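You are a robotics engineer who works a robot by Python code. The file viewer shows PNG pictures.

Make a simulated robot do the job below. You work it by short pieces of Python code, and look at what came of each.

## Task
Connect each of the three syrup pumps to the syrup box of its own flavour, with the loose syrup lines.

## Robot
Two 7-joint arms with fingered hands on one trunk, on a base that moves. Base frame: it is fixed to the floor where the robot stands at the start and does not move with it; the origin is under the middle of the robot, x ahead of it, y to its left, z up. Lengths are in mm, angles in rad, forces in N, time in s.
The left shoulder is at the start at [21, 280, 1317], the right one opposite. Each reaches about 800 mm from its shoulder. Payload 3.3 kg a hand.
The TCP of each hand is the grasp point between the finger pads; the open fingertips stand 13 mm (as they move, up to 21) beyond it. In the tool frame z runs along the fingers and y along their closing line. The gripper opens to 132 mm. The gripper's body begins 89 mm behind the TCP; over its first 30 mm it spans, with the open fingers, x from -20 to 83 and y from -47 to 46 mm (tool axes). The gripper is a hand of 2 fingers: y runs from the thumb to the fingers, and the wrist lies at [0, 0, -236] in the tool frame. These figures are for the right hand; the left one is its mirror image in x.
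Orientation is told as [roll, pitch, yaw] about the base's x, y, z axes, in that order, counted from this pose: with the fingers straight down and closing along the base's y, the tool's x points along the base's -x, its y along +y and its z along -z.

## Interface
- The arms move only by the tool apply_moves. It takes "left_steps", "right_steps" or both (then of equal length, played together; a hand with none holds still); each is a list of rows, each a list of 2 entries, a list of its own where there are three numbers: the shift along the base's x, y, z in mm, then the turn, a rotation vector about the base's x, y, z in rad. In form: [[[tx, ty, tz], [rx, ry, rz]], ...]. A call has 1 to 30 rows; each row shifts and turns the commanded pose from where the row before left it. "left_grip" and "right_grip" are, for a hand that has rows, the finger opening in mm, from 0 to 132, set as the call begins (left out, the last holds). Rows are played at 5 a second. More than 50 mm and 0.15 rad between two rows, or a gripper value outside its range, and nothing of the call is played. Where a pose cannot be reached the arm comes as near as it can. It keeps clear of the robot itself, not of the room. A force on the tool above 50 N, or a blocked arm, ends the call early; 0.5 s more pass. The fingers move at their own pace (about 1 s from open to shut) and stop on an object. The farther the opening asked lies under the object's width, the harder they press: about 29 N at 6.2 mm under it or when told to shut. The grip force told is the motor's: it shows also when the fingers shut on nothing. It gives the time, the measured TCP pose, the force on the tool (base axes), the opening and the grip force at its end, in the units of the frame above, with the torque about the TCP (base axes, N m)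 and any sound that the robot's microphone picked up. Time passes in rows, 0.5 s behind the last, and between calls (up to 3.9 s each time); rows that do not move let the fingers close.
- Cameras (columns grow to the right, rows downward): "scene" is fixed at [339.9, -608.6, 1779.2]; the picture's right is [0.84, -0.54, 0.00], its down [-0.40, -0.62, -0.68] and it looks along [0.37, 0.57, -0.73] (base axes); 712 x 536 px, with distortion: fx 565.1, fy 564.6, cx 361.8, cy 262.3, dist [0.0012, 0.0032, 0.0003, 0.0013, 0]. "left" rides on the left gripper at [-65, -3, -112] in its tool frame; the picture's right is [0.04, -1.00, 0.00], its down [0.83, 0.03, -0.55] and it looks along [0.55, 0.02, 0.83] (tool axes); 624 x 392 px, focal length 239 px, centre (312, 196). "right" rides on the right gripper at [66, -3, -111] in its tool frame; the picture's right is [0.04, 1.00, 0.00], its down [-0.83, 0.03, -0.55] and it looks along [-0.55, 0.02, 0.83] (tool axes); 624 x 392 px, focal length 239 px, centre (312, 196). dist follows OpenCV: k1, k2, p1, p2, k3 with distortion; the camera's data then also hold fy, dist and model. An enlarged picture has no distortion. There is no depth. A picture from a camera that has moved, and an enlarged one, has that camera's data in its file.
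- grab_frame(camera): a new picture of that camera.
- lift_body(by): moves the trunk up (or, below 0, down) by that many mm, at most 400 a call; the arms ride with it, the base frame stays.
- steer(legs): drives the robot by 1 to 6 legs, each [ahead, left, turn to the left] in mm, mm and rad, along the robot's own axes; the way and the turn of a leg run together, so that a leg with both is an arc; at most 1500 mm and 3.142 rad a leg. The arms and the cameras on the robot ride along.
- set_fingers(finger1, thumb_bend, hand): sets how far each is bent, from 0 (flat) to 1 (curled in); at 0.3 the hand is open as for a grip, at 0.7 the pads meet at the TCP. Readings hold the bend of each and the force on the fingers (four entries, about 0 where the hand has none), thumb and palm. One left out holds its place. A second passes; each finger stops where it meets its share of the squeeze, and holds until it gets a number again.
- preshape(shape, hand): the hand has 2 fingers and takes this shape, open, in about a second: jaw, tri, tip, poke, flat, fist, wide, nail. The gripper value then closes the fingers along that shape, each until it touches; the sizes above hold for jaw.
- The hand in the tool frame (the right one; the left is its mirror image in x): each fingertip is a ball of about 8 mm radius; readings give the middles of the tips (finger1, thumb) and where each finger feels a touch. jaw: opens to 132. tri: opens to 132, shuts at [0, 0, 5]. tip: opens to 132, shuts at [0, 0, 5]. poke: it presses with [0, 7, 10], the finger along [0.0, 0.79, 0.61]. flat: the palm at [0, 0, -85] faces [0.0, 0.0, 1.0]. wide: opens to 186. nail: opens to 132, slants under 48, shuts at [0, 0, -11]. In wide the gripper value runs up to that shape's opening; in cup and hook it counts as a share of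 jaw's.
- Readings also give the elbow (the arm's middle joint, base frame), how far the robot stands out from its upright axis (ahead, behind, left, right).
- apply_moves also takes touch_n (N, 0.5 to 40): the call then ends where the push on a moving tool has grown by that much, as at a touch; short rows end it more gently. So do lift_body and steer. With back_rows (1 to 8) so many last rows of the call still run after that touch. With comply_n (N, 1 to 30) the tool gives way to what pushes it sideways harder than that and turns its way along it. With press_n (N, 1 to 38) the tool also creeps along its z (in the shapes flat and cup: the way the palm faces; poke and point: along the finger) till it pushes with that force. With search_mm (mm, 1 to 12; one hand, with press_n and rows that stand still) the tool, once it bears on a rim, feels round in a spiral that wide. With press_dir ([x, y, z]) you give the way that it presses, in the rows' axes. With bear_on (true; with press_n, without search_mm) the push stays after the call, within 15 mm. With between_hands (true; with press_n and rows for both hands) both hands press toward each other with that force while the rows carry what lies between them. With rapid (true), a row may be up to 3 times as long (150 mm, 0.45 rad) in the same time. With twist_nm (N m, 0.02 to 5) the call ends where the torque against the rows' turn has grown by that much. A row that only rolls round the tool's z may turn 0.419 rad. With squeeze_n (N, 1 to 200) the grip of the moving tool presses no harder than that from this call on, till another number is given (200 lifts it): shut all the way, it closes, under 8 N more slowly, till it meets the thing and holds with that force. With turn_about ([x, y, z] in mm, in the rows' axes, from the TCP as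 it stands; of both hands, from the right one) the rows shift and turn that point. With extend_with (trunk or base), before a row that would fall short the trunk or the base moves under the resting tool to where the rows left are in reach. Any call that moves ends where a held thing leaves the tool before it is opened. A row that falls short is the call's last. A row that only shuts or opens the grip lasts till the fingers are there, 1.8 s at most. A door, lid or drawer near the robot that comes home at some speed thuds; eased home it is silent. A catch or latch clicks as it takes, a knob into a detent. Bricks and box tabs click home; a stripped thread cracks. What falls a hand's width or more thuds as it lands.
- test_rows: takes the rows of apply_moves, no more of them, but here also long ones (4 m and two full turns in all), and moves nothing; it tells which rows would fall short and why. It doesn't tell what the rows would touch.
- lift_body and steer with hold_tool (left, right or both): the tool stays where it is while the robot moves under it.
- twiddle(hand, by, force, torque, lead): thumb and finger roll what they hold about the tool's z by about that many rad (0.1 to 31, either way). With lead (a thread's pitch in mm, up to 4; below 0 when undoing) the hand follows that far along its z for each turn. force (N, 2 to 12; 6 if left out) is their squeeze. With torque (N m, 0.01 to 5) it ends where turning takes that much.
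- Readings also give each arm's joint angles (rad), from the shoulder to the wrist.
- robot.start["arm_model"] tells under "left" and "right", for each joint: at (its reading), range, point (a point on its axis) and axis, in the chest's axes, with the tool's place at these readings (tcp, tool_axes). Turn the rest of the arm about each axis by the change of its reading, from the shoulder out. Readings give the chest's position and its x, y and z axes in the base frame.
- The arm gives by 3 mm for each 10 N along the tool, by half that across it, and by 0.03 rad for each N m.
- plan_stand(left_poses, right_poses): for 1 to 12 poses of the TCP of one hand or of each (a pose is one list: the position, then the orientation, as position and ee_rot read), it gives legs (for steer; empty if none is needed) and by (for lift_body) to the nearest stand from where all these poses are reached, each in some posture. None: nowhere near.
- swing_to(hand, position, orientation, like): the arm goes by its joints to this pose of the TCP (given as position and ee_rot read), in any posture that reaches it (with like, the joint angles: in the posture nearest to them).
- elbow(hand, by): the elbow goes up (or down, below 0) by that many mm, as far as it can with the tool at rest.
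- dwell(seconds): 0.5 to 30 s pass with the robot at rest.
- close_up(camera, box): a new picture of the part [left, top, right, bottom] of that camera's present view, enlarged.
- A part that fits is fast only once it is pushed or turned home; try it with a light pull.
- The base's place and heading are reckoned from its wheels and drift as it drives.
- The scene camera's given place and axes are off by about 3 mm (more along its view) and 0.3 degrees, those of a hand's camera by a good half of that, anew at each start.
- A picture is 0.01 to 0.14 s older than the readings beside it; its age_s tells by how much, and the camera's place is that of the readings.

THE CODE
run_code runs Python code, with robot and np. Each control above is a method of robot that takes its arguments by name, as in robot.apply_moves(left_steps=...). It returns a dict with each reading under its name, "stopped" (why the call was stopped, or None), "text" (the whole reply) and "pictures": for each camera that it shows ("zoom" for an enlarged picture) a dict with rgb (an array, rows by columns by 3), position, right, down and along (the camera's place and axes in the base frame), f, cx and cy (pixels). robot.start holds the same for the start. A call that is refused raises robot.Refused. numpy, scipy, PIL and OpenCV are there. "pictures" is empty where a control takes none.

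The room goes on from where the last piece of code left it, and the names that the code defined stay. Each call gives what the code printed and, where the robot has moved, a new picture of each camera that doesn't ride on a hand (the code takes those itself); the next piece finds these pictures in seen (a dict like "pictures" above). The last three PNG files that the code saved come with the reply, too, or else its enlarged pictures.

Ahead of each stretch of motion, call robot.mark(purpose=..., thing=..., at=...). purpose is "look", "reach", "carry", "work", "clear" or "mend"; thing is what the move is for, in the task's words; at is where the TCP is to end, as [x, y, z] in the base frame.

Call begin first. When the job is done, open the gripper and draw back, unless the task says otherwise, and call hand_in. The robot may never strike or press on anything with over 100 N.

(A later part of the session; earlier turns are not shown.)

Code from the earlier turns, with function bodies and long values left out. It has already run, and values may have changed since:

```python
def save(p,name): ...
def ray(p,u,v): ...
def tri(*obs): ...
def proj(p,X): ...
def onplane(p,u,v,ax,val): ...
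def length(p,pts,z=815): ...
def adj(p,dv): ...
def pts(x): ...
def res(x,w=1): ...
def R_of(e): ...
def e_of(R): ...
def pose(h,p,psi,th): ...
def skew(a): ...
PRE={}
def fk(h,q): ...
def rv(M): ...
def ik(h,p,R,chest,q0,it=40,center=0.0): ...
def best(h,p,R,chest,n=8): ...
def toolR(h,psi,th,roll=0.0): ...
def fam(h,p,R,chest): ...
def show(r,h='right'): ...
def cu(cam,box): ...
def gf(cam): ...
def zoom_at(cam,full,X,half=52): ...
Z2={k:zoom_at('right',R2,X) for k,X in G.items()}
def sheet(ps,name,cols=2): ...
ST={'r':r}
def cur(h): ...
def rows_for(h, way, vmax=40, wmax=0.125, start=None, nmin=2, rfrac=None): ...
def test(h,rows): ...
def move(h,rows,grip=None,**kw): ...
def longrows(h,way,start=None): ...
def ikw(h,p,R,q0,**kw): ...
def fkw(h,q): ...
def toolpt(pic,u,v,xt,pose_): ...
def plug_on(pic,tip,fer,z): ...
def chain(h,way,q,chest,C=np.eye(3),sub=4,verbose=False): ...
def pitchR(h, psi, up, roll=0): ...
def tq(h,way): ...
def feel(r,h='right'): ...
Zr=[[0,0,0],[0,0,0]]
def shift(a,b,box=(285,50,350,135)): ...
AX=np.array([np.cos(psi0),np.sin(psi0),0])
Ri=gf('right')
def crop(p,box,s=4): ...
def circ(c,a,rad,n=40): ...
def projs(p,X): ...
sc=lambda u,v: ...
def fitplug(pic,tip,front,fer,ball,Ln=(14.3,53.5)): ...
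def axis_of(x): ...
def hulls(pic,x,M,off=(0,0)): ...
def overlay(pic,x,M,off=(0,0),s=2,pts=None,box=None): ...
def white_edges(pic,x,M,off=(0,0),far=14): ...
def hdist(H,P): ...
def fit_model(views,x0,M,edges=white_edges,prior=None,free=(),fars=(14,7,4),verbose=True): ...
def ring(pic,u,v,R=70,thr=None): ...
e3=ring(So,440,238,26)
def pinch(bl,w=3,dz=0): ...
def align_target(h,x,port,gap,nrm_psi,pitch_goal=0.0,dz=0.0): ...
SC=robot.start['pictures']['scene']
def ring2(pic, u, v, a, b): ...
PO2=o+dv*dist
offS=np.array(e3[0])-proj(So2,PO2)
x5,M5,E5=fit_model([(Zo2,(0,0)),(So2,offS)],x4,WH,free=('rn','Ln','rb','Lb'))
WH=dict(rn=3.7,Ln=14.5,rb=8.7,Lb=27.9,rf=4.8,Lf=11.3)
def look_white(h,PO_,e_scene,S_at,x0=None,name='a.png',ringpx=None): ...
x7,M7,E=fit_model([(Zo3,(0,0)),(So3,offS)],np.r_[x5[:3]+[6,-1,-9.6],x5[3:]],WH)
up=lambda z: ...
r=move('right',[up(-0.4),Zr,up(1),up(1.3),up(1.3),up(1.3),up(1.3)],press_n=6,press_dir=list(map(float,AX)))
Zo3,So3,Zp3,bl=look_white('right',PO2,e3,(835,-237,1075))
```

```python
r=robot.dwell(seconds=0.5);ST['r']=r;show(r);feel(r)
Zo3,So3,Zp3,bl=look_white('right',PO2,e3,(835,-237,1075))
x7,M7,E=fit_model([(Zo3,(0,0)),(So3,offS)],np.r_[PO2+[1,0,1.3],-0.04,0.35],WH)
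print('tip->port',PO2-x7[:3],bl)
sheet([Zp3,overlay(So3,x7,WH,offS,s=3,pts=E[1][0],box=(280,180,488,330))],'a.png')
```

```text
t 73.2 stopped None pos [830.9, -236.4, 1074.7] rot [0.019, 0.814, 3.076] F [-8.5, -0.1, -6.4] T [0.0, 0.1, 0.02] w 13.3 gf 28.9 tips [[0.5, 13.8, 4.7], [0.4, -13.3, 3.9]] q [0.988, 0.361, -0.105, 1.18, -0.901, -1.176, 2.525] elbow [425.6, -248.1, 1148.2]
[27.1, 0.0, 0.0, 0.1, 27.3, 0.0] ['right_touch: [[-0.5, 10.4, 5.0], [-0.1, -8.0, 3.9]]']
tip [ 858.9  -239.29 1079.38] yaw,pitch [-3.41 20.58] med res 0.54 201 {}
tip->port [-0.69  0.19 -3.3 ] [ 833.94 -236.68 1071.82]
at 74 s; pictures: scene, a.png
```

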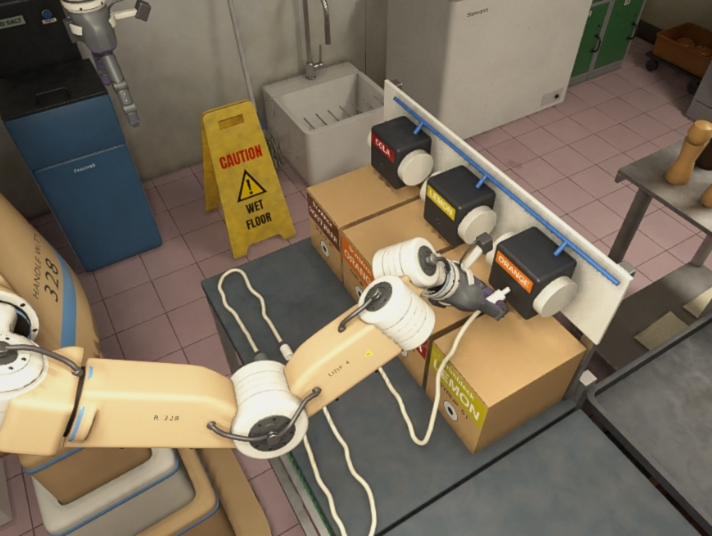

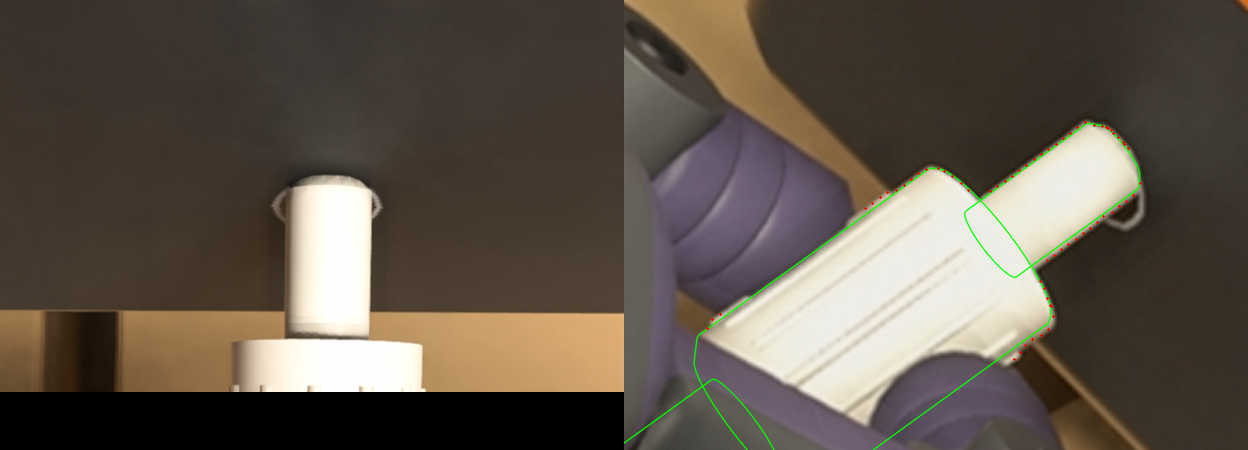

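```python
r=move('right',[[[-2.5,0,-3.5],[0,0,0]],[[-1.5,0,-2.5],[0,0,0]],[[0,0,-1.0],[0,0,0]]]);feel(r)
Zo3,So3,Zp3,bl=look_white('right',PO2,e3,(835,-237,1075))
x7,M7,E=fit_model([(Zo3,(0,0)),(So3,offS)],np.r_[PO2+[-1,0,0],-0.04,0.38],WH)
print('tip->port',PO2-x7[:3],bl,proj(Zp3,PO2))
sheet([Zp3,overlay(So3,x7,WH,offS,s=3,pts=E[1][0],box=(280,180,488,330)),Zo3,crop(So3,(380,200,484,270),6)],'a.png')
```

```text
t 77.6 stopped None pos [829.3, -236.2, 1070.5] rot [0.017, 0.82, 3.071] F [0.5, 0.0, -0.3] T [-0.02, -0.02, -0.01] w 13.0 gf 13.3 tips [[0.5, 13.8, 4.7], [0.0, -14.7, 5.7]] q [0.96, 0.367, -0.103, 1.21, -0.894, -1.171, 2.531] elbow [422.4, -249.9, 1137.3]
[13.5, 0.1, 0.1, 0.1, 13.4, 0.1] ['right_touch: [[0.6, 9.2, 4.8], [0.2, -8.5, 5.1]]']
tip [ 857.65 -238.47 1075.16] yaw,pitch [-3.97 23.04] med res 0.7 216 {}
tip->port [ 0.56 -0.64  0.91] [ 832.36 -236.49 1067.64] [332.95 165.19]
at 78 s; pictures: scene, a.png
```

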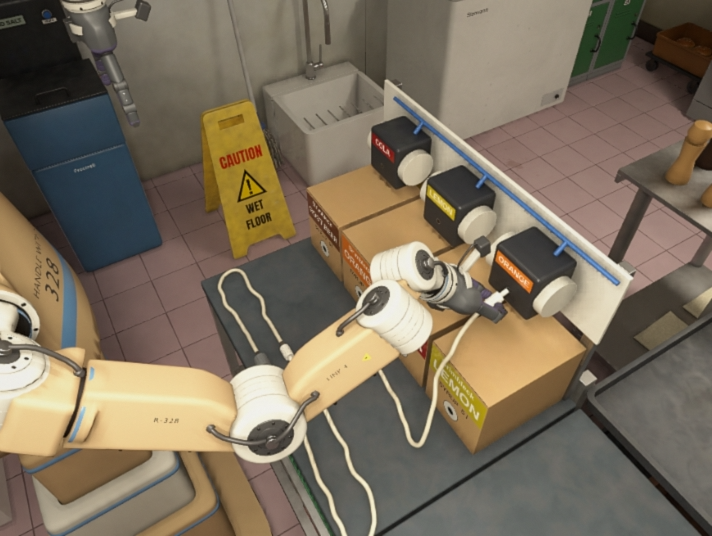

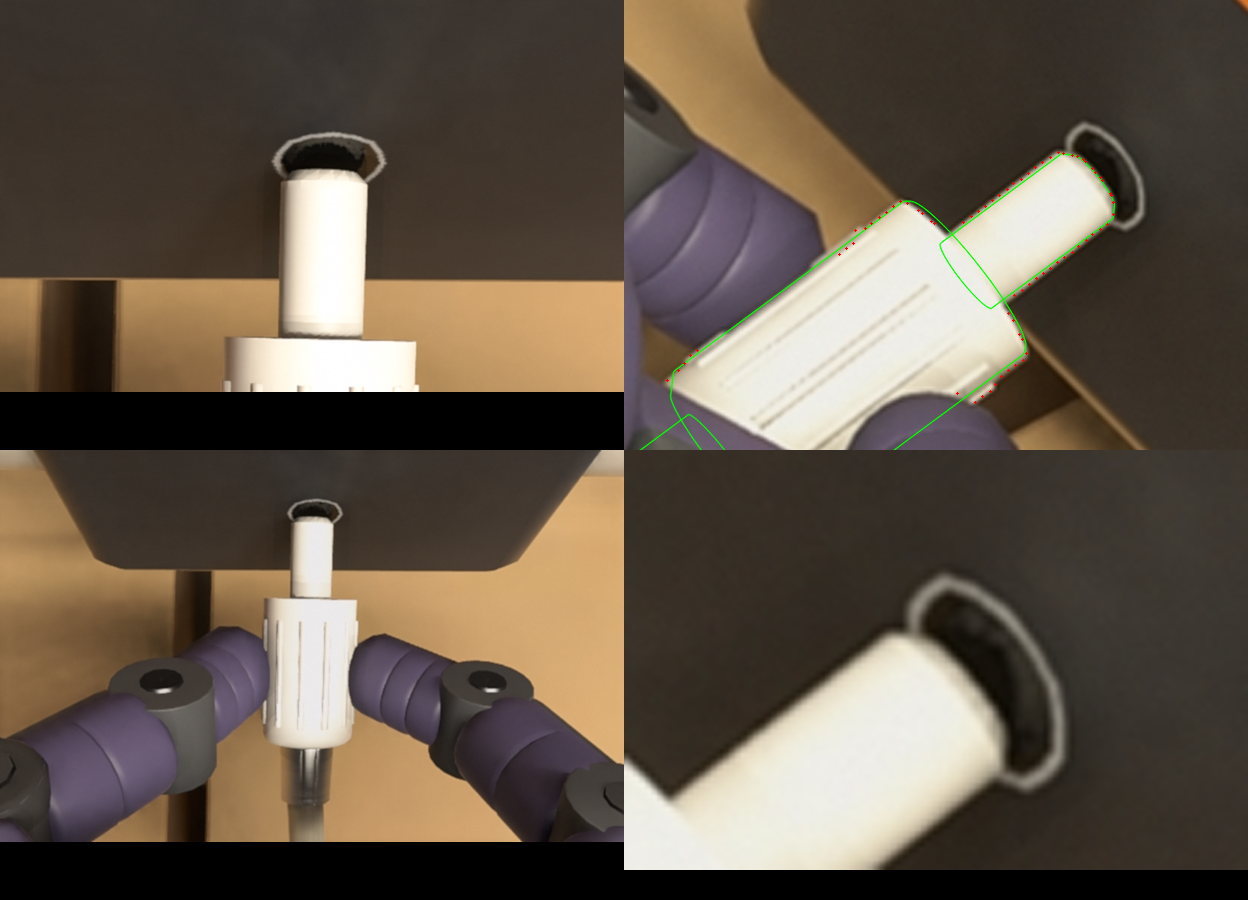

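```python
r=move('right',[[[0.4,-0.45,0.7],[0,0,0]],[[2.2,-0.1,0.2],[0,0,0]],[[2.2,-0.1,0.3],[0,0,0]],[[1.2,0,0.5],[0,0,0]]]);feel(r)
Zo3,So3,Zp3,bl=look_white('right',PO2,e3,(835,-237,1075))
sheet([Zp3,crop(So3,(280,180,488,330),3),Zo3,crop(So3,(380,200,484,270),6)],'a.png')
```

```text
t 79.5 stopped None pos [833.9, -236.8, 1070.6] rot [0.018, 0.819, 3.077] F [-6.0, 1.1, -2.3] T [-0.03, 0.0, 0.0] w 13.4 gf 26.2 tips [[-0.3, 14.5, 3.5], [0.6, -14.2, 3.3]] q [0.984, 0.367, -0.119, 1.171, -0.873, -1.159, 2.51] elbow [423.4, -250.6, 1143.5]
[17.8, 0.0, 0.0, 0.0, 18.3, 0.0] ['right_touch: [[0.4, 9.3, 4.0], [0.8, -9.0, 4.1]]']
at 79 s; pictures: scene, a.png
```

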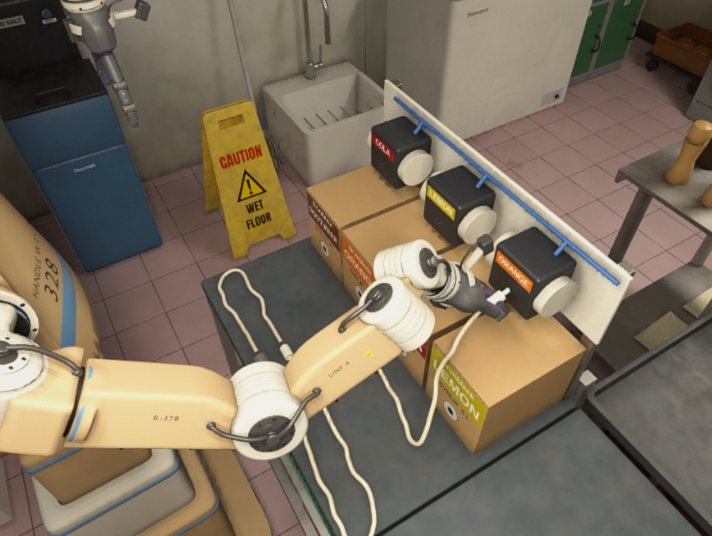

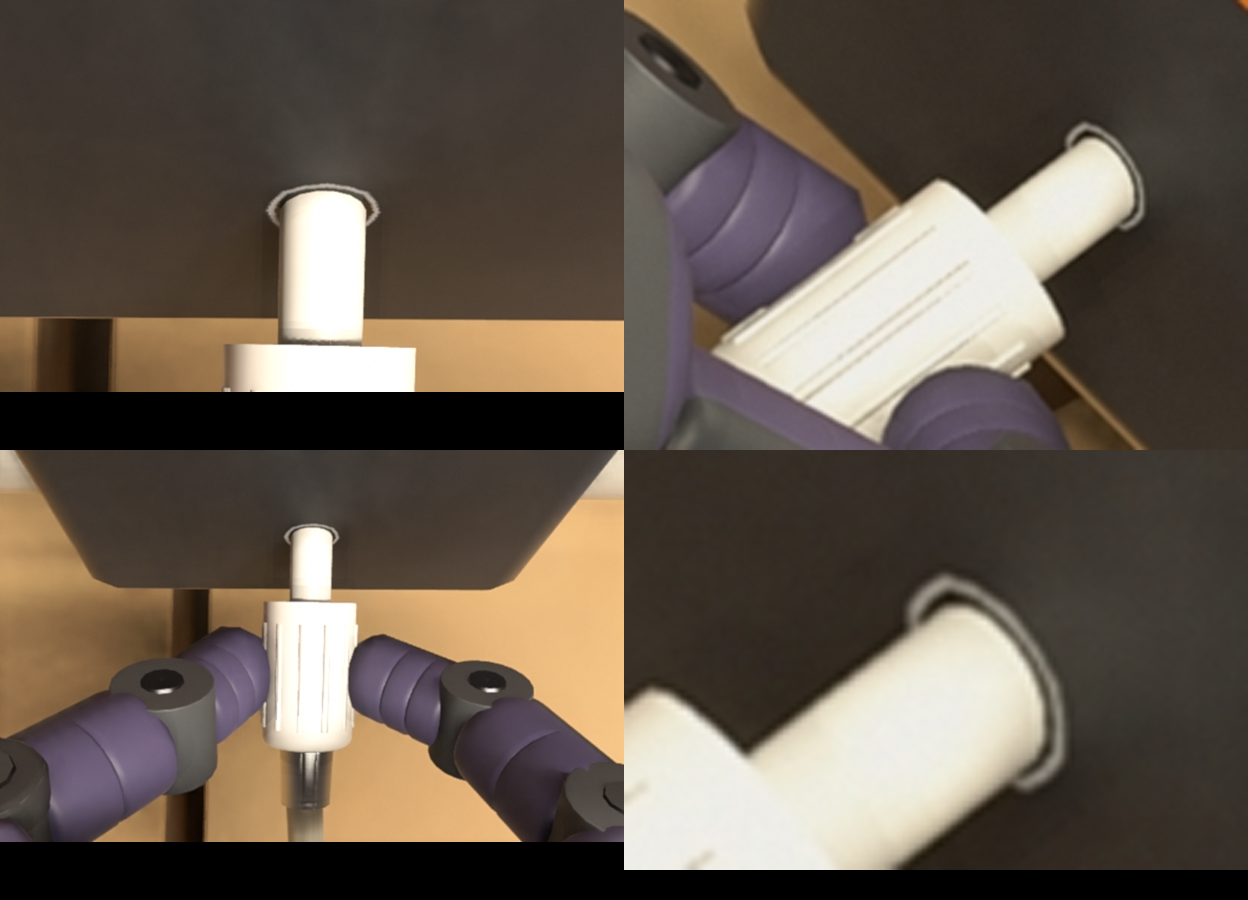

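```python
LAT=np.array([-AX[1],AX[0],0])
rows=[[list(map(float,AX*dx+[0,0,dz])),list(map(float,LAT*0.032))] for dx,dz in[(-0.2,2.6),(0,2.6),(0.3,2.6),(0.6,2.4),(0.9,1.4)]]
r=move('right',rows);feel(r)
Zo3,So3,Zp3,bl=look_white('right',PO2,e3,(835,-237,1075))
sheet([Zp3,crop(So3,(280,180,488,330),3),Zo3,crop(So3,(380,200,484,270),6)],'a.png')
```

```text
t 81.1 stopped None pos [837.3, -236.2, 1080.8] rot [0.025, 0.655, 3.082] F [-0.3, -0.3, -6.8] T [0.03, 0.13, 0.01] w 13.4 gf 28.7 tips [[-0.3, 14.5, 3.5], [0.6, -14.2, 3.3]] q [1.189, 0.302, -0.072, 0.871, -0.929, -1.276, 2.438] elbow [452.5, -232.5, 1192.8]
[26.4, 0.0, 0.0, 0.0, 26.7, 0.0] ['right_touch: [[-0.2, 8.8, 4.3], [-0.4, -8.5, 3.9]]']
at 81 s; pictures: scene, a.png
```

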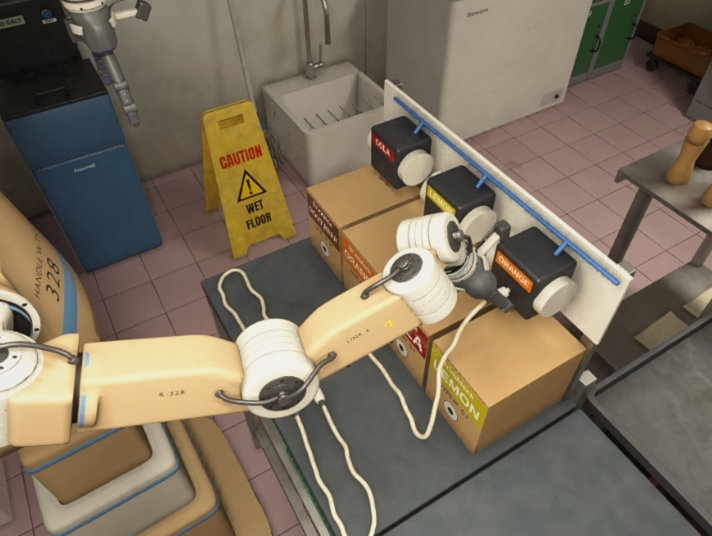

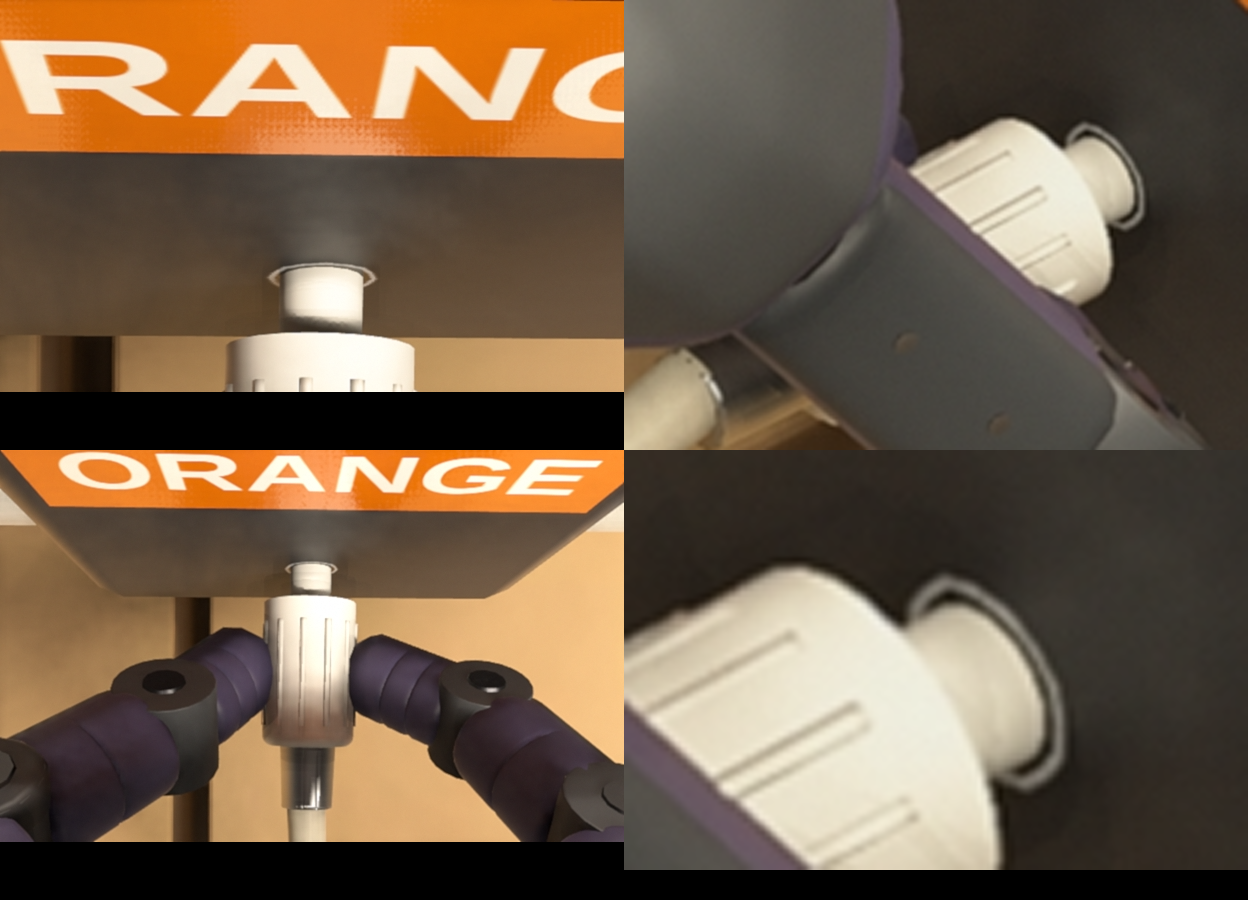

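```python
def move(h,rows,grip=None,**kw):
    a={h+'_steps':rows}
    if grip is not None:a[h+'_grip']=grip
    r=robot.apply_moves(**a,**kw);ST['r']=r;show(r,h)
    ex=[l for l in r['text'].split('\n') if not l.startswith(('left_','right_','time','trunk','robot x','stands','chest','right joints','left joints'))]
    if ex:print('>>',ex)
    return r
fw=lambda d,z=0:[list(map(float,AX*d+[0,0,z])),[0,0,0]]
r=move('right',[fw(2.5,-1),fw(3,-0.5),fw(3),fw(2.5),fw(2)],touch_n=18);feel(r)
Zo3,So3,Zp3,bl=look_white('right',PO2,e3,(835,-237,1075))
sheet([Zp3,crop(So3,(280,180,488,330),3),Zo3],'a.png')
```

```text
t 82.6 stopped None pos [845.0, -237.6, 1080.7] rot [0.028, 0.651, 3.083] F [-15.6, 0.9, -3.3] T [0.03, 0.17, -0.01] w 13.7 gf 28.5 tips [[-0.3, 14.5, 3.5], [0.1, -13.1, 3.4]] q [1.236, 0.298, -0.129, 0.768, -0.836, -1.22, 2.368] elbow [455.8, -232.0, 1207.7]
>> ['heard: snap']
[28.5, 0.0, 0.0, 0.0, 29.4, 0.0] ['right_touch: [[-0.5, 8.3, 4.1], [0.3, -7.8, 4.2]]']
at 83 s; pictures: scene, a.png
```

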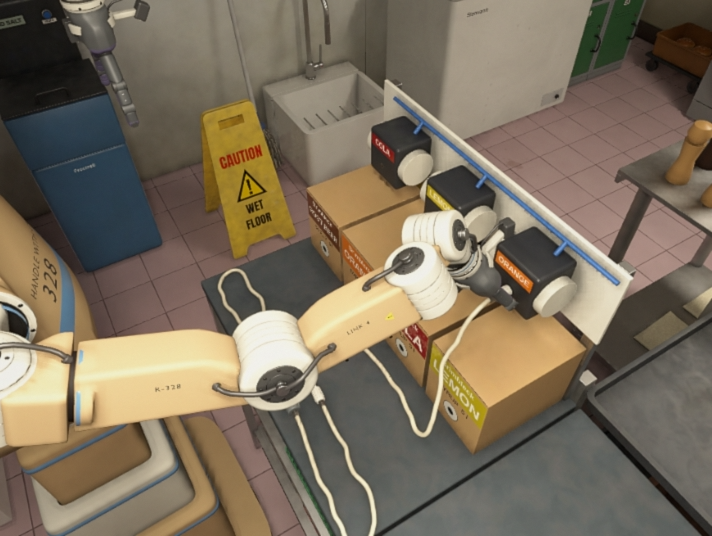

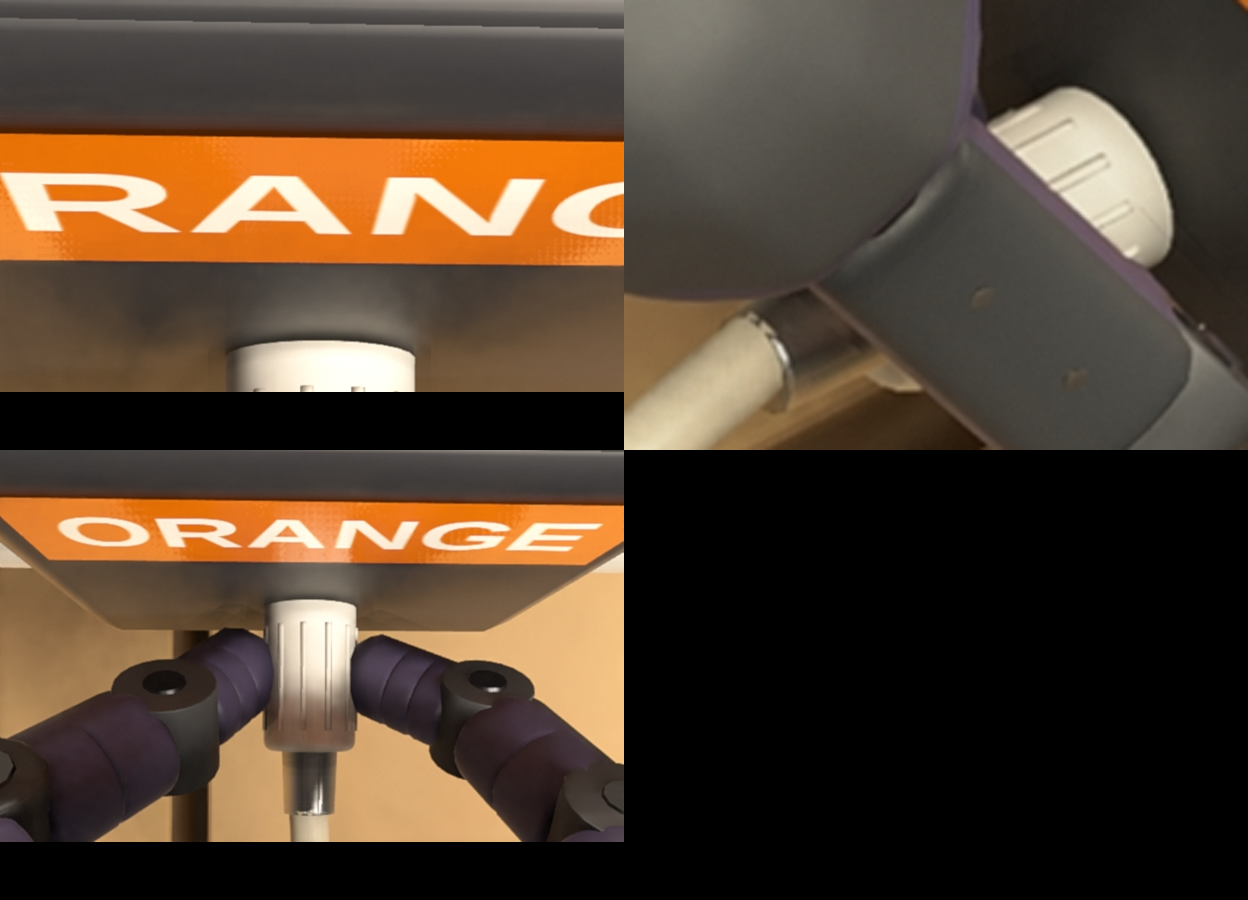

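```python
r=move('right',[fw(-4,-0.7),fw(-2.5,-0.3),Zr]);feel(r)
Zo3,So3,Zp3,bl=look_white('right',PO2,e3,(835,-237,1075))
save(Zo3,'a.png')
```

```text
t 84.4 stopped None pos [844.5, -236.5, 1081.1] rot [0.022, 0.66, 3.078] F [2.8, -2.3, 0.8] T [0.03, 0.04, 0.05] w 13.4 gf 20.3 tips [[0.0, 14.4, 5.4], [0.5, -14.1, 5.1]] q [1.203, 0.302, -0.098, 0.841, -0.881, -1.248, 2.407] elbow [456.3, -233.3, 1199.7]
[14.1, 0.0, 0.0, 0.0, 12.2, 0.0] ['right_touch: [[0.2, 8.9, 4.5], [-0.2, -7.7, 4.5]]']
at 84 s; pictures: scene, a.png
```

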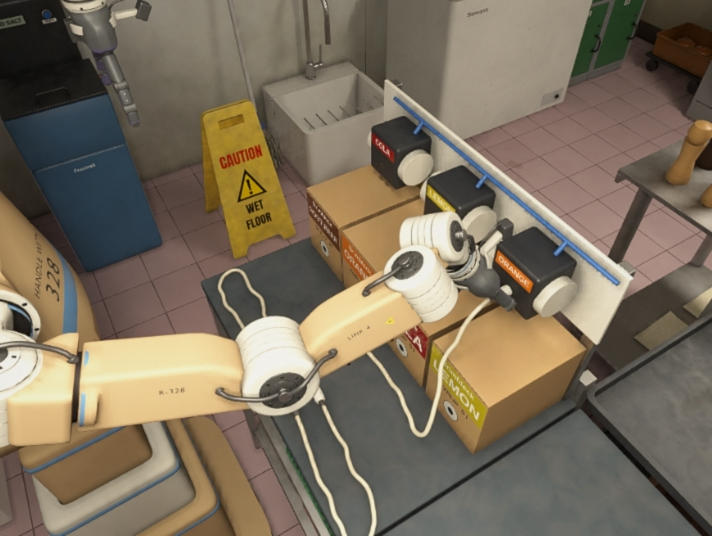

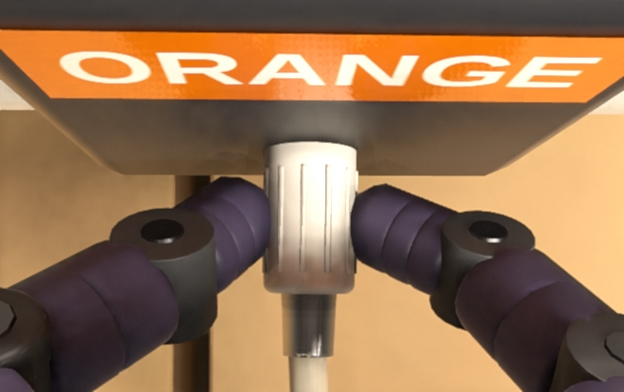

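```python
robot.mark(purpose='clear',thing='white plug in the orange pump',at=[790,-225,1105])
p,R=cur('right')
rows=[Zr,Zr]+rows_for('right',[((790,-228,1105),toolR('right',0.0,np.radians(56)))],vmax=22)
test('right',rows)
r=move('right',rows,grip=44)
Rq=gf('right');save(Rq,'a.png')
save(cu('scene',[230,250,470,470]),'b.png')
```

```text
6 every row is in reach
right fingertips at the last pose, as now bent (base frame): [[793.0, -243.0, 1102.0], [793.0, -215.0, 1102.0]]
t 87.8 stopped None pos [788.1, -228.6, 1104.2] rot [-0.003, 0.972, 3.133] F [0.0, 0.7, -0.2] T [0.0, -0.02, -0.04] w 44.2 gf 0.0 tips [[-0.2, 30.0, 4.7], [0.2, -30.8, 4.8]] q [0.796, 0.312, 0.166, 1.571, -1.175, -1.21, 2.613] elbow [399.5, -243.4, 1101.2]
at 88 s; pictures: scene, a.png, b.png
```

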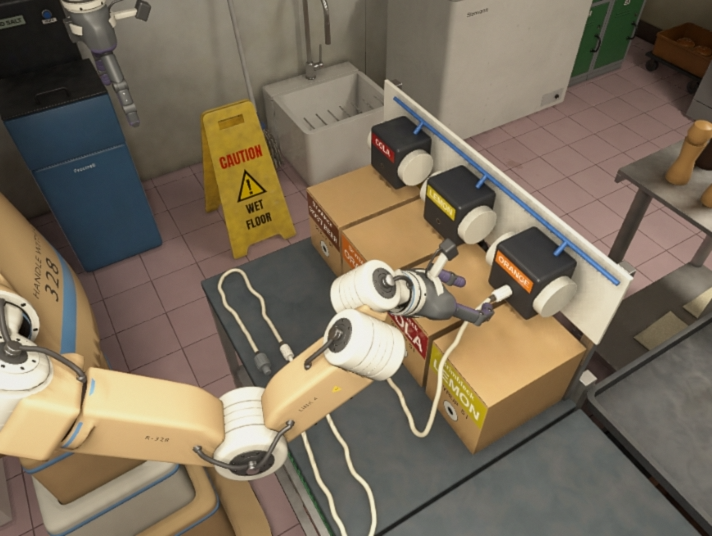

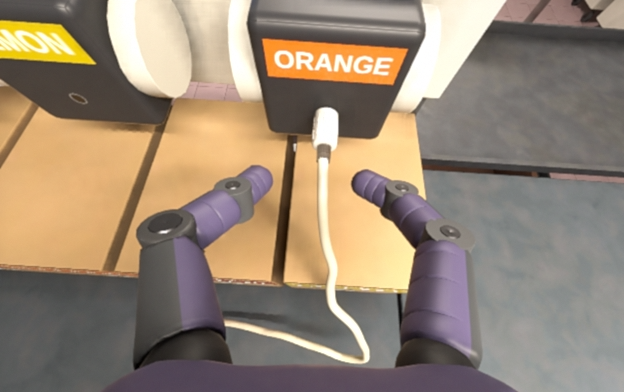

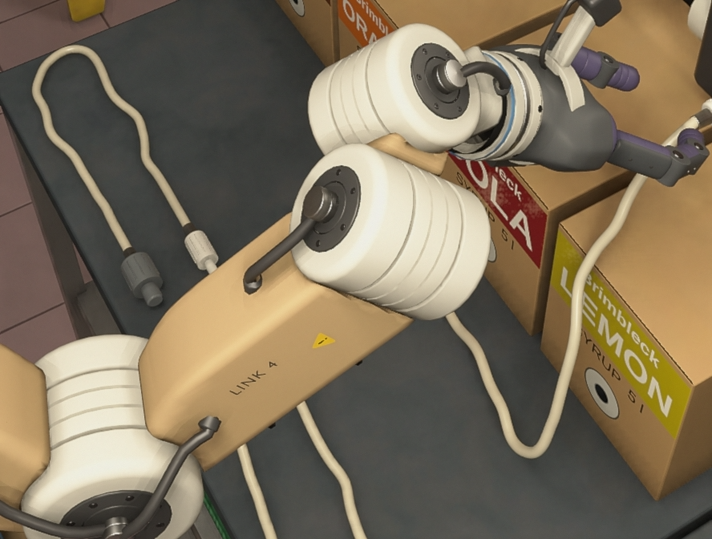

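```python
print('grey tip',onplane(Ri,129,332,2,833),'body',onplane(Ri,143,320,2,833),'hose',onplane(Ri,232,304,2,825),onplane(Ri,335,316,2,830))
print('now hose',onplane(Rq,226,322,2,825),onplane(Rq,300,342,2,825),onplane(Rq,362,360,2,830))
L1=gf('left');save(L1,'a.png')
Rpre=toolR('right',np.radians(105),np.radians(55))
for mid in ([((720,-180,1060),0.5,0.25),((670,-130,990),1.2,0.15)],[((710,-190,1050),0.3,0.1),((660,-140,970),1.0,0.0)],[((735,-160,1075),0.7,0.25)]):
    tq('right',[(p,pitchR('right',ps,up+0.17)) for p,ps,up in mid]+[((655,-100,930),Rpre)])
```

```text
grey tip [635.29  19.49 833.  ] body [650.46   2.13 833.  ] hose [ 667.48 -119.53  825.  ] [ 649.37 -270.91  830.  ]
now hose [ 692.32 -113.18  825.  ] [ 668.24 -221.9   825.  ] [ 648.37 -308.72  830.  ]
17 right hand would fall short: row 16, 17 (row 16: the arm is stretched; short by 3.0 mm and 0.035 rad; the last pose is in reach with the trunk moved by -50.0 mm; with extend_with the robot looks for a place from which the rows are
16 every row is in reach
17 right hand would fall short: row 16, 17 (row 16: the arm is stretched; short by 7.0 mm and 0.035 rad; the last pose is in reach with the trunk moved by -50.0 mm; with extend_with the robot looks for a place from which the rows are
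at 88 s; pictures: scene, a.png
```

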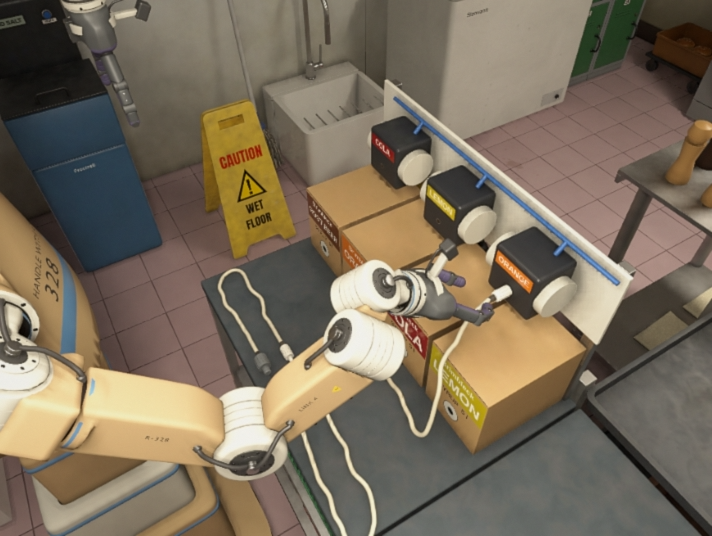

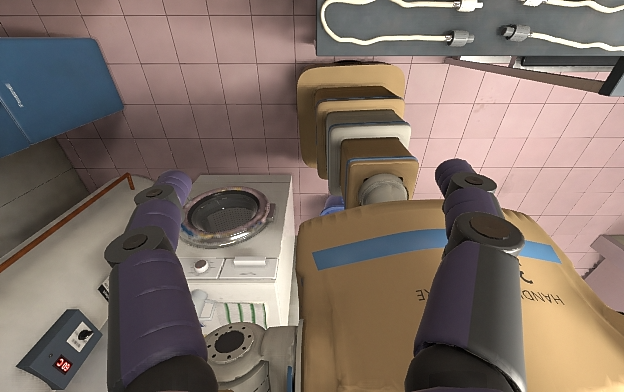

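```python
robot.mark(purpose='reach',thing='grey plug of the rear line',at=[675,-25,837])
Rpre=toolR('right',np.radians(95),np.radians(45))
rows=tq('right',[((715,-185,1065),pitchR('right',0.35,0.25)),((668,-130,1010),pitchR('right',1.05,0.12)),((660,-60,985),Rpre)])
r=move('right',rows)
Rr=gf('right');save(Rr,'a.png')
```

```text
15 every row is in reach
t 91.8 stopped None pos [661.8, -59.4, 986.7] rot [0.0, 0.792, -1.477] F [0.0, 0.5, 0.5] T [0.01, -0.01, 0.02] w 44.2 gf 0.0 tips [[-0.2, 30.0, 4.7], [0.2, -30.8, 4.8]] q [1.496, 0.344, -1.698, 0.496, -1.342, 0.887, 1.681] elbow [469.4, -221.5, 1250.4]
at 92 s; pictures: scene, a.png
```

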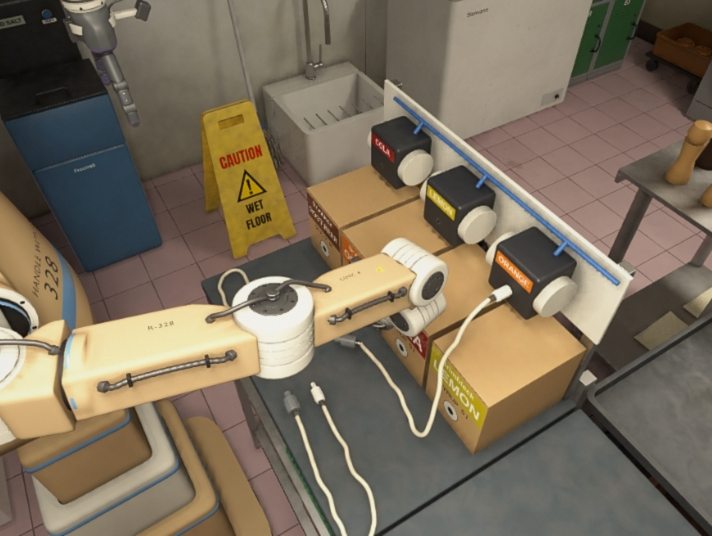

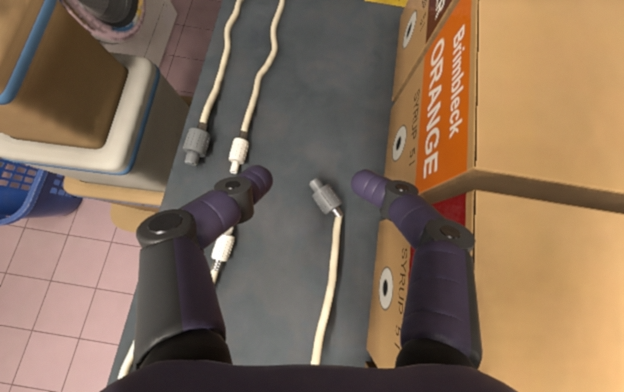

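```python
Zr1=cu('right',[275,165,379,230]);save(Zr1,'a.png')
def plug_on(pic,tip,fer,z):
    a=onplane(pic,*tip,2,z);b=onplane(pic,*fer,2,z);d=(a-b)/np.linalg.norm(a-b)
    return a,d,np.linalg.norm(a-b),np.degrees(np.arctan2(d[1],d[0]))
print(plug_on(Rr,(313,182),(339,214),833))
for cz in (1100,1160,1220):
  ch=np.array([178,132,cz]);print(cz)
  for ps in (110,130):
    for thd in (-30,-15,0,15,30):
        R_=toolR('right',np.radians(ps),np.radians(thd));best_=[]
        for s in ([1.5,0.3,-1.7,0.6,-1.2,0.8,1.7],[1.9,0,-2.2,0.8,-0.8,1.2,1.3]):
            q,ep,er=ik('right',(672,-36,837),R_,ch,s,center=0.3);rg=PRE['right'][7]
            best_.append((min(np.min(np.minimum(q-rg[:,0],rg[:,1]-q)),q[3]-.2)-(ep/50+er*3),q))
        m,q=max(best_,key=lambda t:t[0]);P=fk('right',q)[2]+ch
        print('  ',ps,thd,round(m,2),q,'wrist',P[5].round(),'j5',P[4].round())
```

```text
(array([661.02, -17.88, 833.  ]), array([-0.71,  0.7 ,  0.  ]), np.float64(49.10796632896526), np.float64(135.38187624820745))
1100
   110 -30 -0.09 [ 1.81 -0.38 -2.4   0.77 -1.45  0.42  2.26] wrist [ 627.   70. 1042.] j5 [ 592.  112. 1088.]
   110 -15 0.08 [ 1.84 -0.19 -2.24  0.83 -1.38  0.46  2.17] wrist [ 651.   22. 1065.] j5 [ 620.   54. 1120.]
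   110 0 0.17 [ 1.83 -0.01 -2.15  0.86 -1.29  0.58  2.09] wrist [ 672.  -36. 1073.] j5 [ 642.  -11. 1133.]
   110 15 0.27 [ 1.8   0.09 -2.16  0.78 -1.2   0.81  1.99] wrist [ 693.  -93. 1065.] j5 [ 662.  -70. 1125.]
   110 30 0.28 [ 1.73  0.15 -2.29  0.66 -0.99  1.14  1.99] wrist [ 712. -147. 1042.] j5 [ 675. -122. 1097.]
   130 -30 0.08 [ 1.88 -0.17 -2.17  1.2  -1.39  0.1   2.18] wrist [ 596.   55. 1042.] j5 [ 567.   83. 1100.]
   130 -15 0.15 [ 1.88 -0.04 -2.12  1.1  -1.32  0.29  1.99] wrist [ 633.   11. 1065.] j5 [ 604.   33. 1126.]
   130 0 0.2 [ 1.85 -0.01 -2.18  0.88 -1.26  0.6   1.77] wrist [ 672.  -36. 1073.] j5 [ 641.  -11. 1132.]
   130 15 0.03 [ 1.82 -0.05 -2.54  0.68 -0.95  1.15  1.81] wrist [ 711.  -83. 1065.] j5 [ 665.  -52. 1109.]
   130 30 -0.83 [ 1.71  0.01 -2.55  0.5  -0.73  1.49  1.91] wrist [ 732. -124. 1047.] j5 [ 680.  -99. 1087.]
1160
   110 -30 -0.14 [ 1.62 -0.38 -2.33  0.63 -1.45  0.24  2.22] wrist [ 625.   69. 1043.] j5 [ 599.  107. 1096.]
   110 -15 0.07 [ 1.65 -0.19 -2.14  0.69 -1.39  0.27  2.11] wrist [ 651.   22. 1065.] j5 [ 630.   50. 1127.]
   110 0 0.18 [ 1.67 -0.01 -2.06  0.76 -1.29  0.42  2.03] wrist [ 672.  -36. 1073.] j5 [ 651.  -16. 1138.]
   110 15 0.3 [ 1.64  0.08 -2.12  0.68 -1.17  0.71  1.93] wrist [ 693.  -93. 1065.] j5 [ 668.  -73. 1128.]
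   110 30 0.26 [ 1.59  0.12 -2.31  0.56 -0.88  1.12  2.  ] wrist [ 712. -147. 1042.] j5 [ 676. -124. 1097.]
   130 -30 0.06 [ 1.67 -0.17 -2.1   1.08 -1.41 -0.1   2.13] wrist [ 596.   55. 1042.] j5 [ 579.   80. 1106.]
   130 -15 0.15 [ 1.7  -0.04 -2.05  1.02 -1.32  0.11  1.94] wrist [ 633.   11. 1065.] j5 [ 614.   28. 1131.]
   130 0 0.21 [ 1.68 -0.01 -2.1   0.79 -1.26  0.45  1.71] wrist [ 672.  -36. 1073.] j5 [ 649.  -15. 1137.]
   130 15 0.03 [ 1.67 -0.06 -2.53  0.59 -0.89  1.08  1.81] wrist [ 711.  -83. 1065.] j5 [ 668.  -54. 1113.]
   130 30 -0.98 [ 1.55 -0.01 -2.55  0.38 -0.64  1.46  1.94] wrist [ 731. -124. 1049.] j5 [ 678. -102. 1091.]
1220
   110 -30 -0.29 [ 1.44 -0.38 -2.29  0.49 -1.39  0.08  2.17] wrist [ 618.   63. 1046.] j5 [ 600.   97. 1105.]
   110 -15 0.13 [ 1.48 -0.27 -2.22  0.45 -1.31  0.27  2.03] wrist [ 651.   22. 1065.] j5 [ 631.   51. 1127.]
   110 0 0.23 [ 1.5  -0.08 -2.07  0.56 -1.24  0.37  1.94] wrist [ 672.  -36. 1073.] j5 [ 655.  -17. 1139.]
   110 15 0.33 [ 1.5   0.01 -2.22  0.53 -1.04  0.75  1.94] wrist [ 693.  -93. 1065.] j5 [ 666.  -71. 1127.]
   110 30 0.14 [ 1.43  0.07 -2.43  0.43 -0.61  1.17  2.16] wrist [ 712. -147. 1042.] j5 [ 667. -128. 1093.]
   130 -30 0.03 [ 1.42 -0.16 -1.89  0.84 -1.43 -0.41  1.94] wrist [ 596.   55. 1042.] j5 [ 597.   69. 1111.]
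   130 -15 0.14 [ 1.49 -0.05 -1.91  0.83 -1.33 -0.09  1.79] wrist [ 633.   11. 1065.] j5 [ 626.   21. 1135.]
   130 0 0.25 [ 1.52 -0.07 -2.1   0.59 -1.22  0.39  1.62] wrist [ 672.  -36. 1073.] j5 [ 654.  -16. 1139.]
   130 15 -0.13 [ 1.54 -0.06 -2.55  0.55 -0.76  1.02  1.88] wrist [ 705.  -83. 1066.] j5 [ 662.  -61. 1117.]
   130 30 -1.42 [ 1.52  0.11 -2.55  0.63 -0.16  1.24  2.31] wrist [ 717. -125. 1054.] j5 [ 661. -132. 1097.]
at 92 s; pictures: a.png
```

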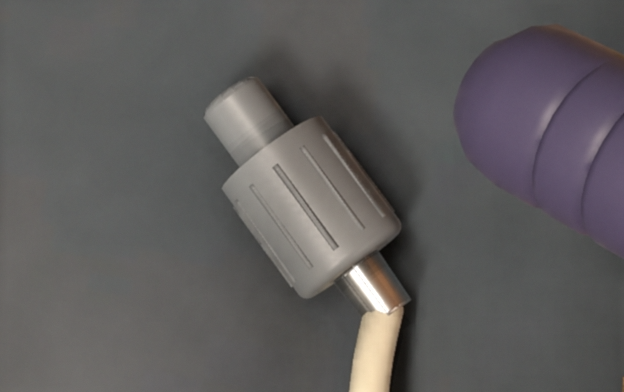

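```python
print(plug_on(Zr1,(229,102),(385,305),833))
tip,d,Ln,hd=plug_on(Zr1,(229,102),(385,305),833);cG=tip-d*29;print(cG)
r=robot.lift_body(by=-75);ST['r']=r;show(r)
Rv=toolR('right',np.radians(hd),np.radians(3))
rows=tq('right',[(cG+[0,0,50],Rv)])
tq('right',[(cG+[0,0,50],Rv),(cG+[0,0,4],Rv)])
```

```text
(array([661.19, -17.65, 833.  ]), array([-0.69,  0.72,  0.  ]), np.float64(50.79400181692704), np.float64(133.8204601808581))
[681.27 -38.58 833.  ]
t 93.3 stopped None pos [661.6, -60.6, 911.1] rot [0.004, 0.79, -1.476] F [-0.2, 0.0, -0.5] T [-0.02, 0.03, 0.02] w 44.2 gf 0.0 tips [[-0.2, 30.0, 4.7], [0.2, -30.8, 4.8]] q [1.499, 0.391, -1.632, 0.576, -1.34, 0.819, 1.71] elbow [465.0, -233.4, 1173.0]
9 every row is in reach
11 every row is in reach
at 93 s; pictures: scene
```

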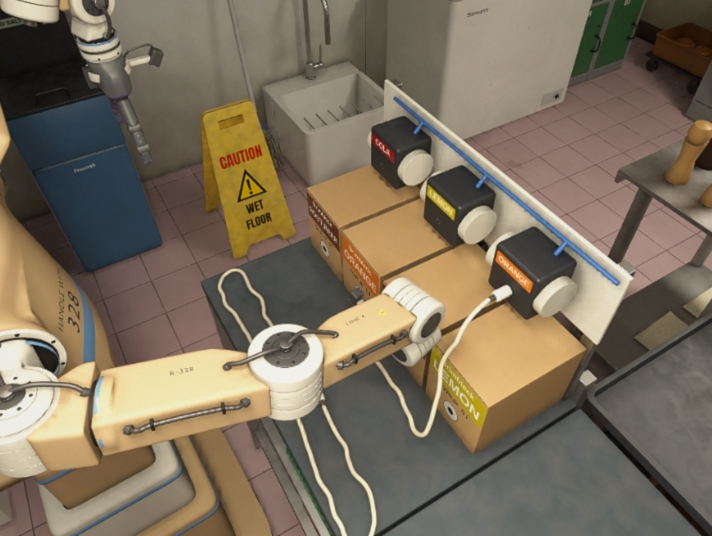

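```python
Rs_=gf('right');Zs=zoom_at('right',Rs_,cG,half=70)
r=move('right',rows_for('right',[(cG+[0,0,45],Rv)],wmax=0.135),grip=40)
Rt_=gf('right');Zt=zoom_at('right',Rt_,cG,half=70)
sheet([Zs,Zt,Rt_],'a.png')
```

```text
t 96.2 stopped None pos [681.7, -38.8, 876.3] rot [-0.002, 0.052, -0.805] F [-0.5, -0.5, 0.8] T [-0.02, 0.01, 0.0] w 39.3 gf 0.0 tips [[0.2, 27.6, 4.1], [-0.3, -28.6, 5.0]] q [1.717, -0.089, -2.34, 0.644, -1.134, 0.735, 1.646] elbow [474.6, -104.8, 1215.4]
at 96 s; pictures: scene, a.png
```

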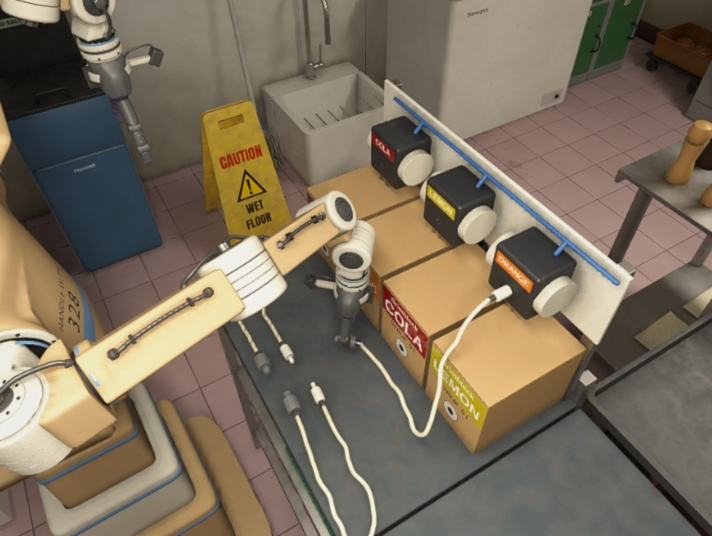

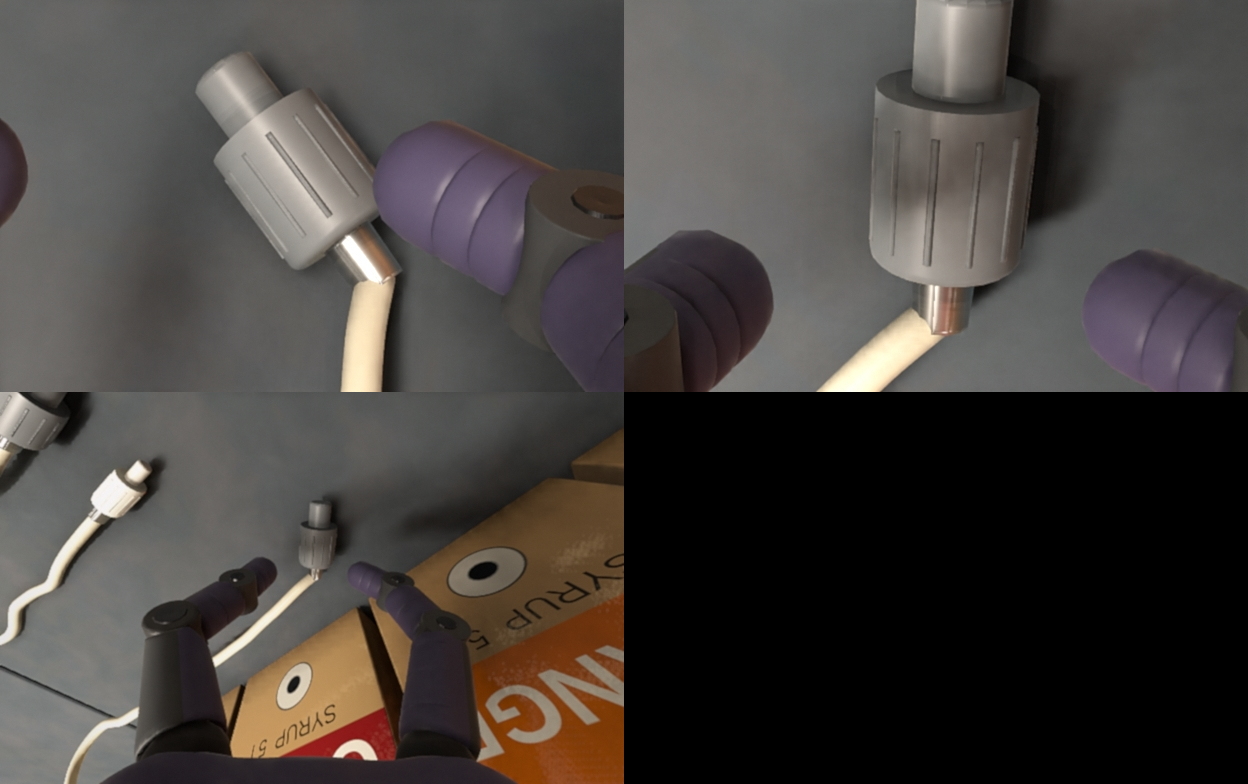

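```python
F_=tri((Zs,263,126),(Zt,334,92),(Zr1,272,150));E_=tri((Zs,377,272),(Zt,318,320),(Zr1,384,305));print(F_,E_)
a_=onplane(Zt,334,92,2,832.5);b_=onplane(Zt,318,320,2,832.5);d=(a_-b_)/np.linalg.norm(a_-b_);print(a_,b_,np.linalg.norm(a_-b_),np.degrees(np.arctan2(d[1],d[0])))
print('body d',np.linalg.norm(onplane(Zt,252,92,2,832.5)-onplane(Zt,416,96,2,832.5)),'nose d',np.linalg.norm(onplane(Zt,289,50,2,832.5)-onplane(Zt,386,52,2,832.5)))
```

```text
(array([671.17, -25.38, 831.73]), [0.7, 1.0, 0.7]) (array([696.42, -53.11, 834.19]), [1.1, 1.4, 1.4])
[671.93 -24.84 832.5 ] [698.43 -53.12 832.5 ] 38.75918686386708 133.15099352243018
body d 24.686138454787482 nose d 14.303417419153357
at 96 s; pictures: none, as the robot has not moved
```

```python
BALL=np.array([0,-0.3,4.7])
cG=a_-d*15;cG[2]=832.5
Rv=toolR('right',np.radians(132),np.radians(3))
tcp=cG-Rv@BALL;print(tcp)
robot.mark(purpose='reach',thing='grey plug of the rear line',at=list(map(float,tcp)))
r=move('right',rows_for('right',[(tcp,Rv)],vmax=14))
r=move('right',[Zr]*3,grip=0,squeeze_n=8);feel(r)
Zu=cu('right',[262,105,366,240]);save(Zu,'a.png')
print(tri((Z2['bo'],302.5,203),(Rt_,485,571-392),(Rr,399,142)))
def bpose(c,psi,th,roll=0,h='right'):
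    R_=toolR(h,np.radians(psi),np.radians(th),roll);return (np.array(c,float)-R_@BALL,R_)
way=[bpose((668,-12,832.5),95,20),bpose((664,20,832.5),50,42),bpose((684,38,832.5),-2.3,57)]
rows=tq('right',way)
```

```text
[682.57 -35.77 837.19]
t 97.6 stopped None pos [682.5, -35.4, 837.2] rot [-0.001, 0.052, -0.839] F [0.1, 0.2, 0.0] T [0.03, -0.03, -0.02] w 39.3 gf 0.0 tips [[0.2, 27.6, 4.1], [-0.3, -28.6, 5.0]] q [1.611, -0.133, -2.396, 0.539, -1.065, 0.744, 1.693] elbow [476.8, -90.5, 1181.8]
t 99.1 stopped None pos [682.4, -35.2, 837.0] rot [-0.001, 0.052, -0.839] F [-0.1, 0.4, 0.1] T [0.0, 0.01, 0.02] w 20.9 gf 7.9 tips [[0.2, 17.6, 4.7], [-0.1, -18.5, 3.8]] q [1.611, -0.133, -2.396, 0.538, -1.065, 0.745, 1.693] elbow [474.4, -89.0, 1183.5]
[7.9, 0.0, 0.0, 0.0, 7.8, 0.0] ['right_touch: [[-0.5, 13.0, 5.3], [0.3, -12.2, 3.4]]']
(array([752.5 ,  33.74, 864.67]), [2.6, 0.3, 2.4])
22 every row is in reach
at 99 s; pictures: scene, a.png
```

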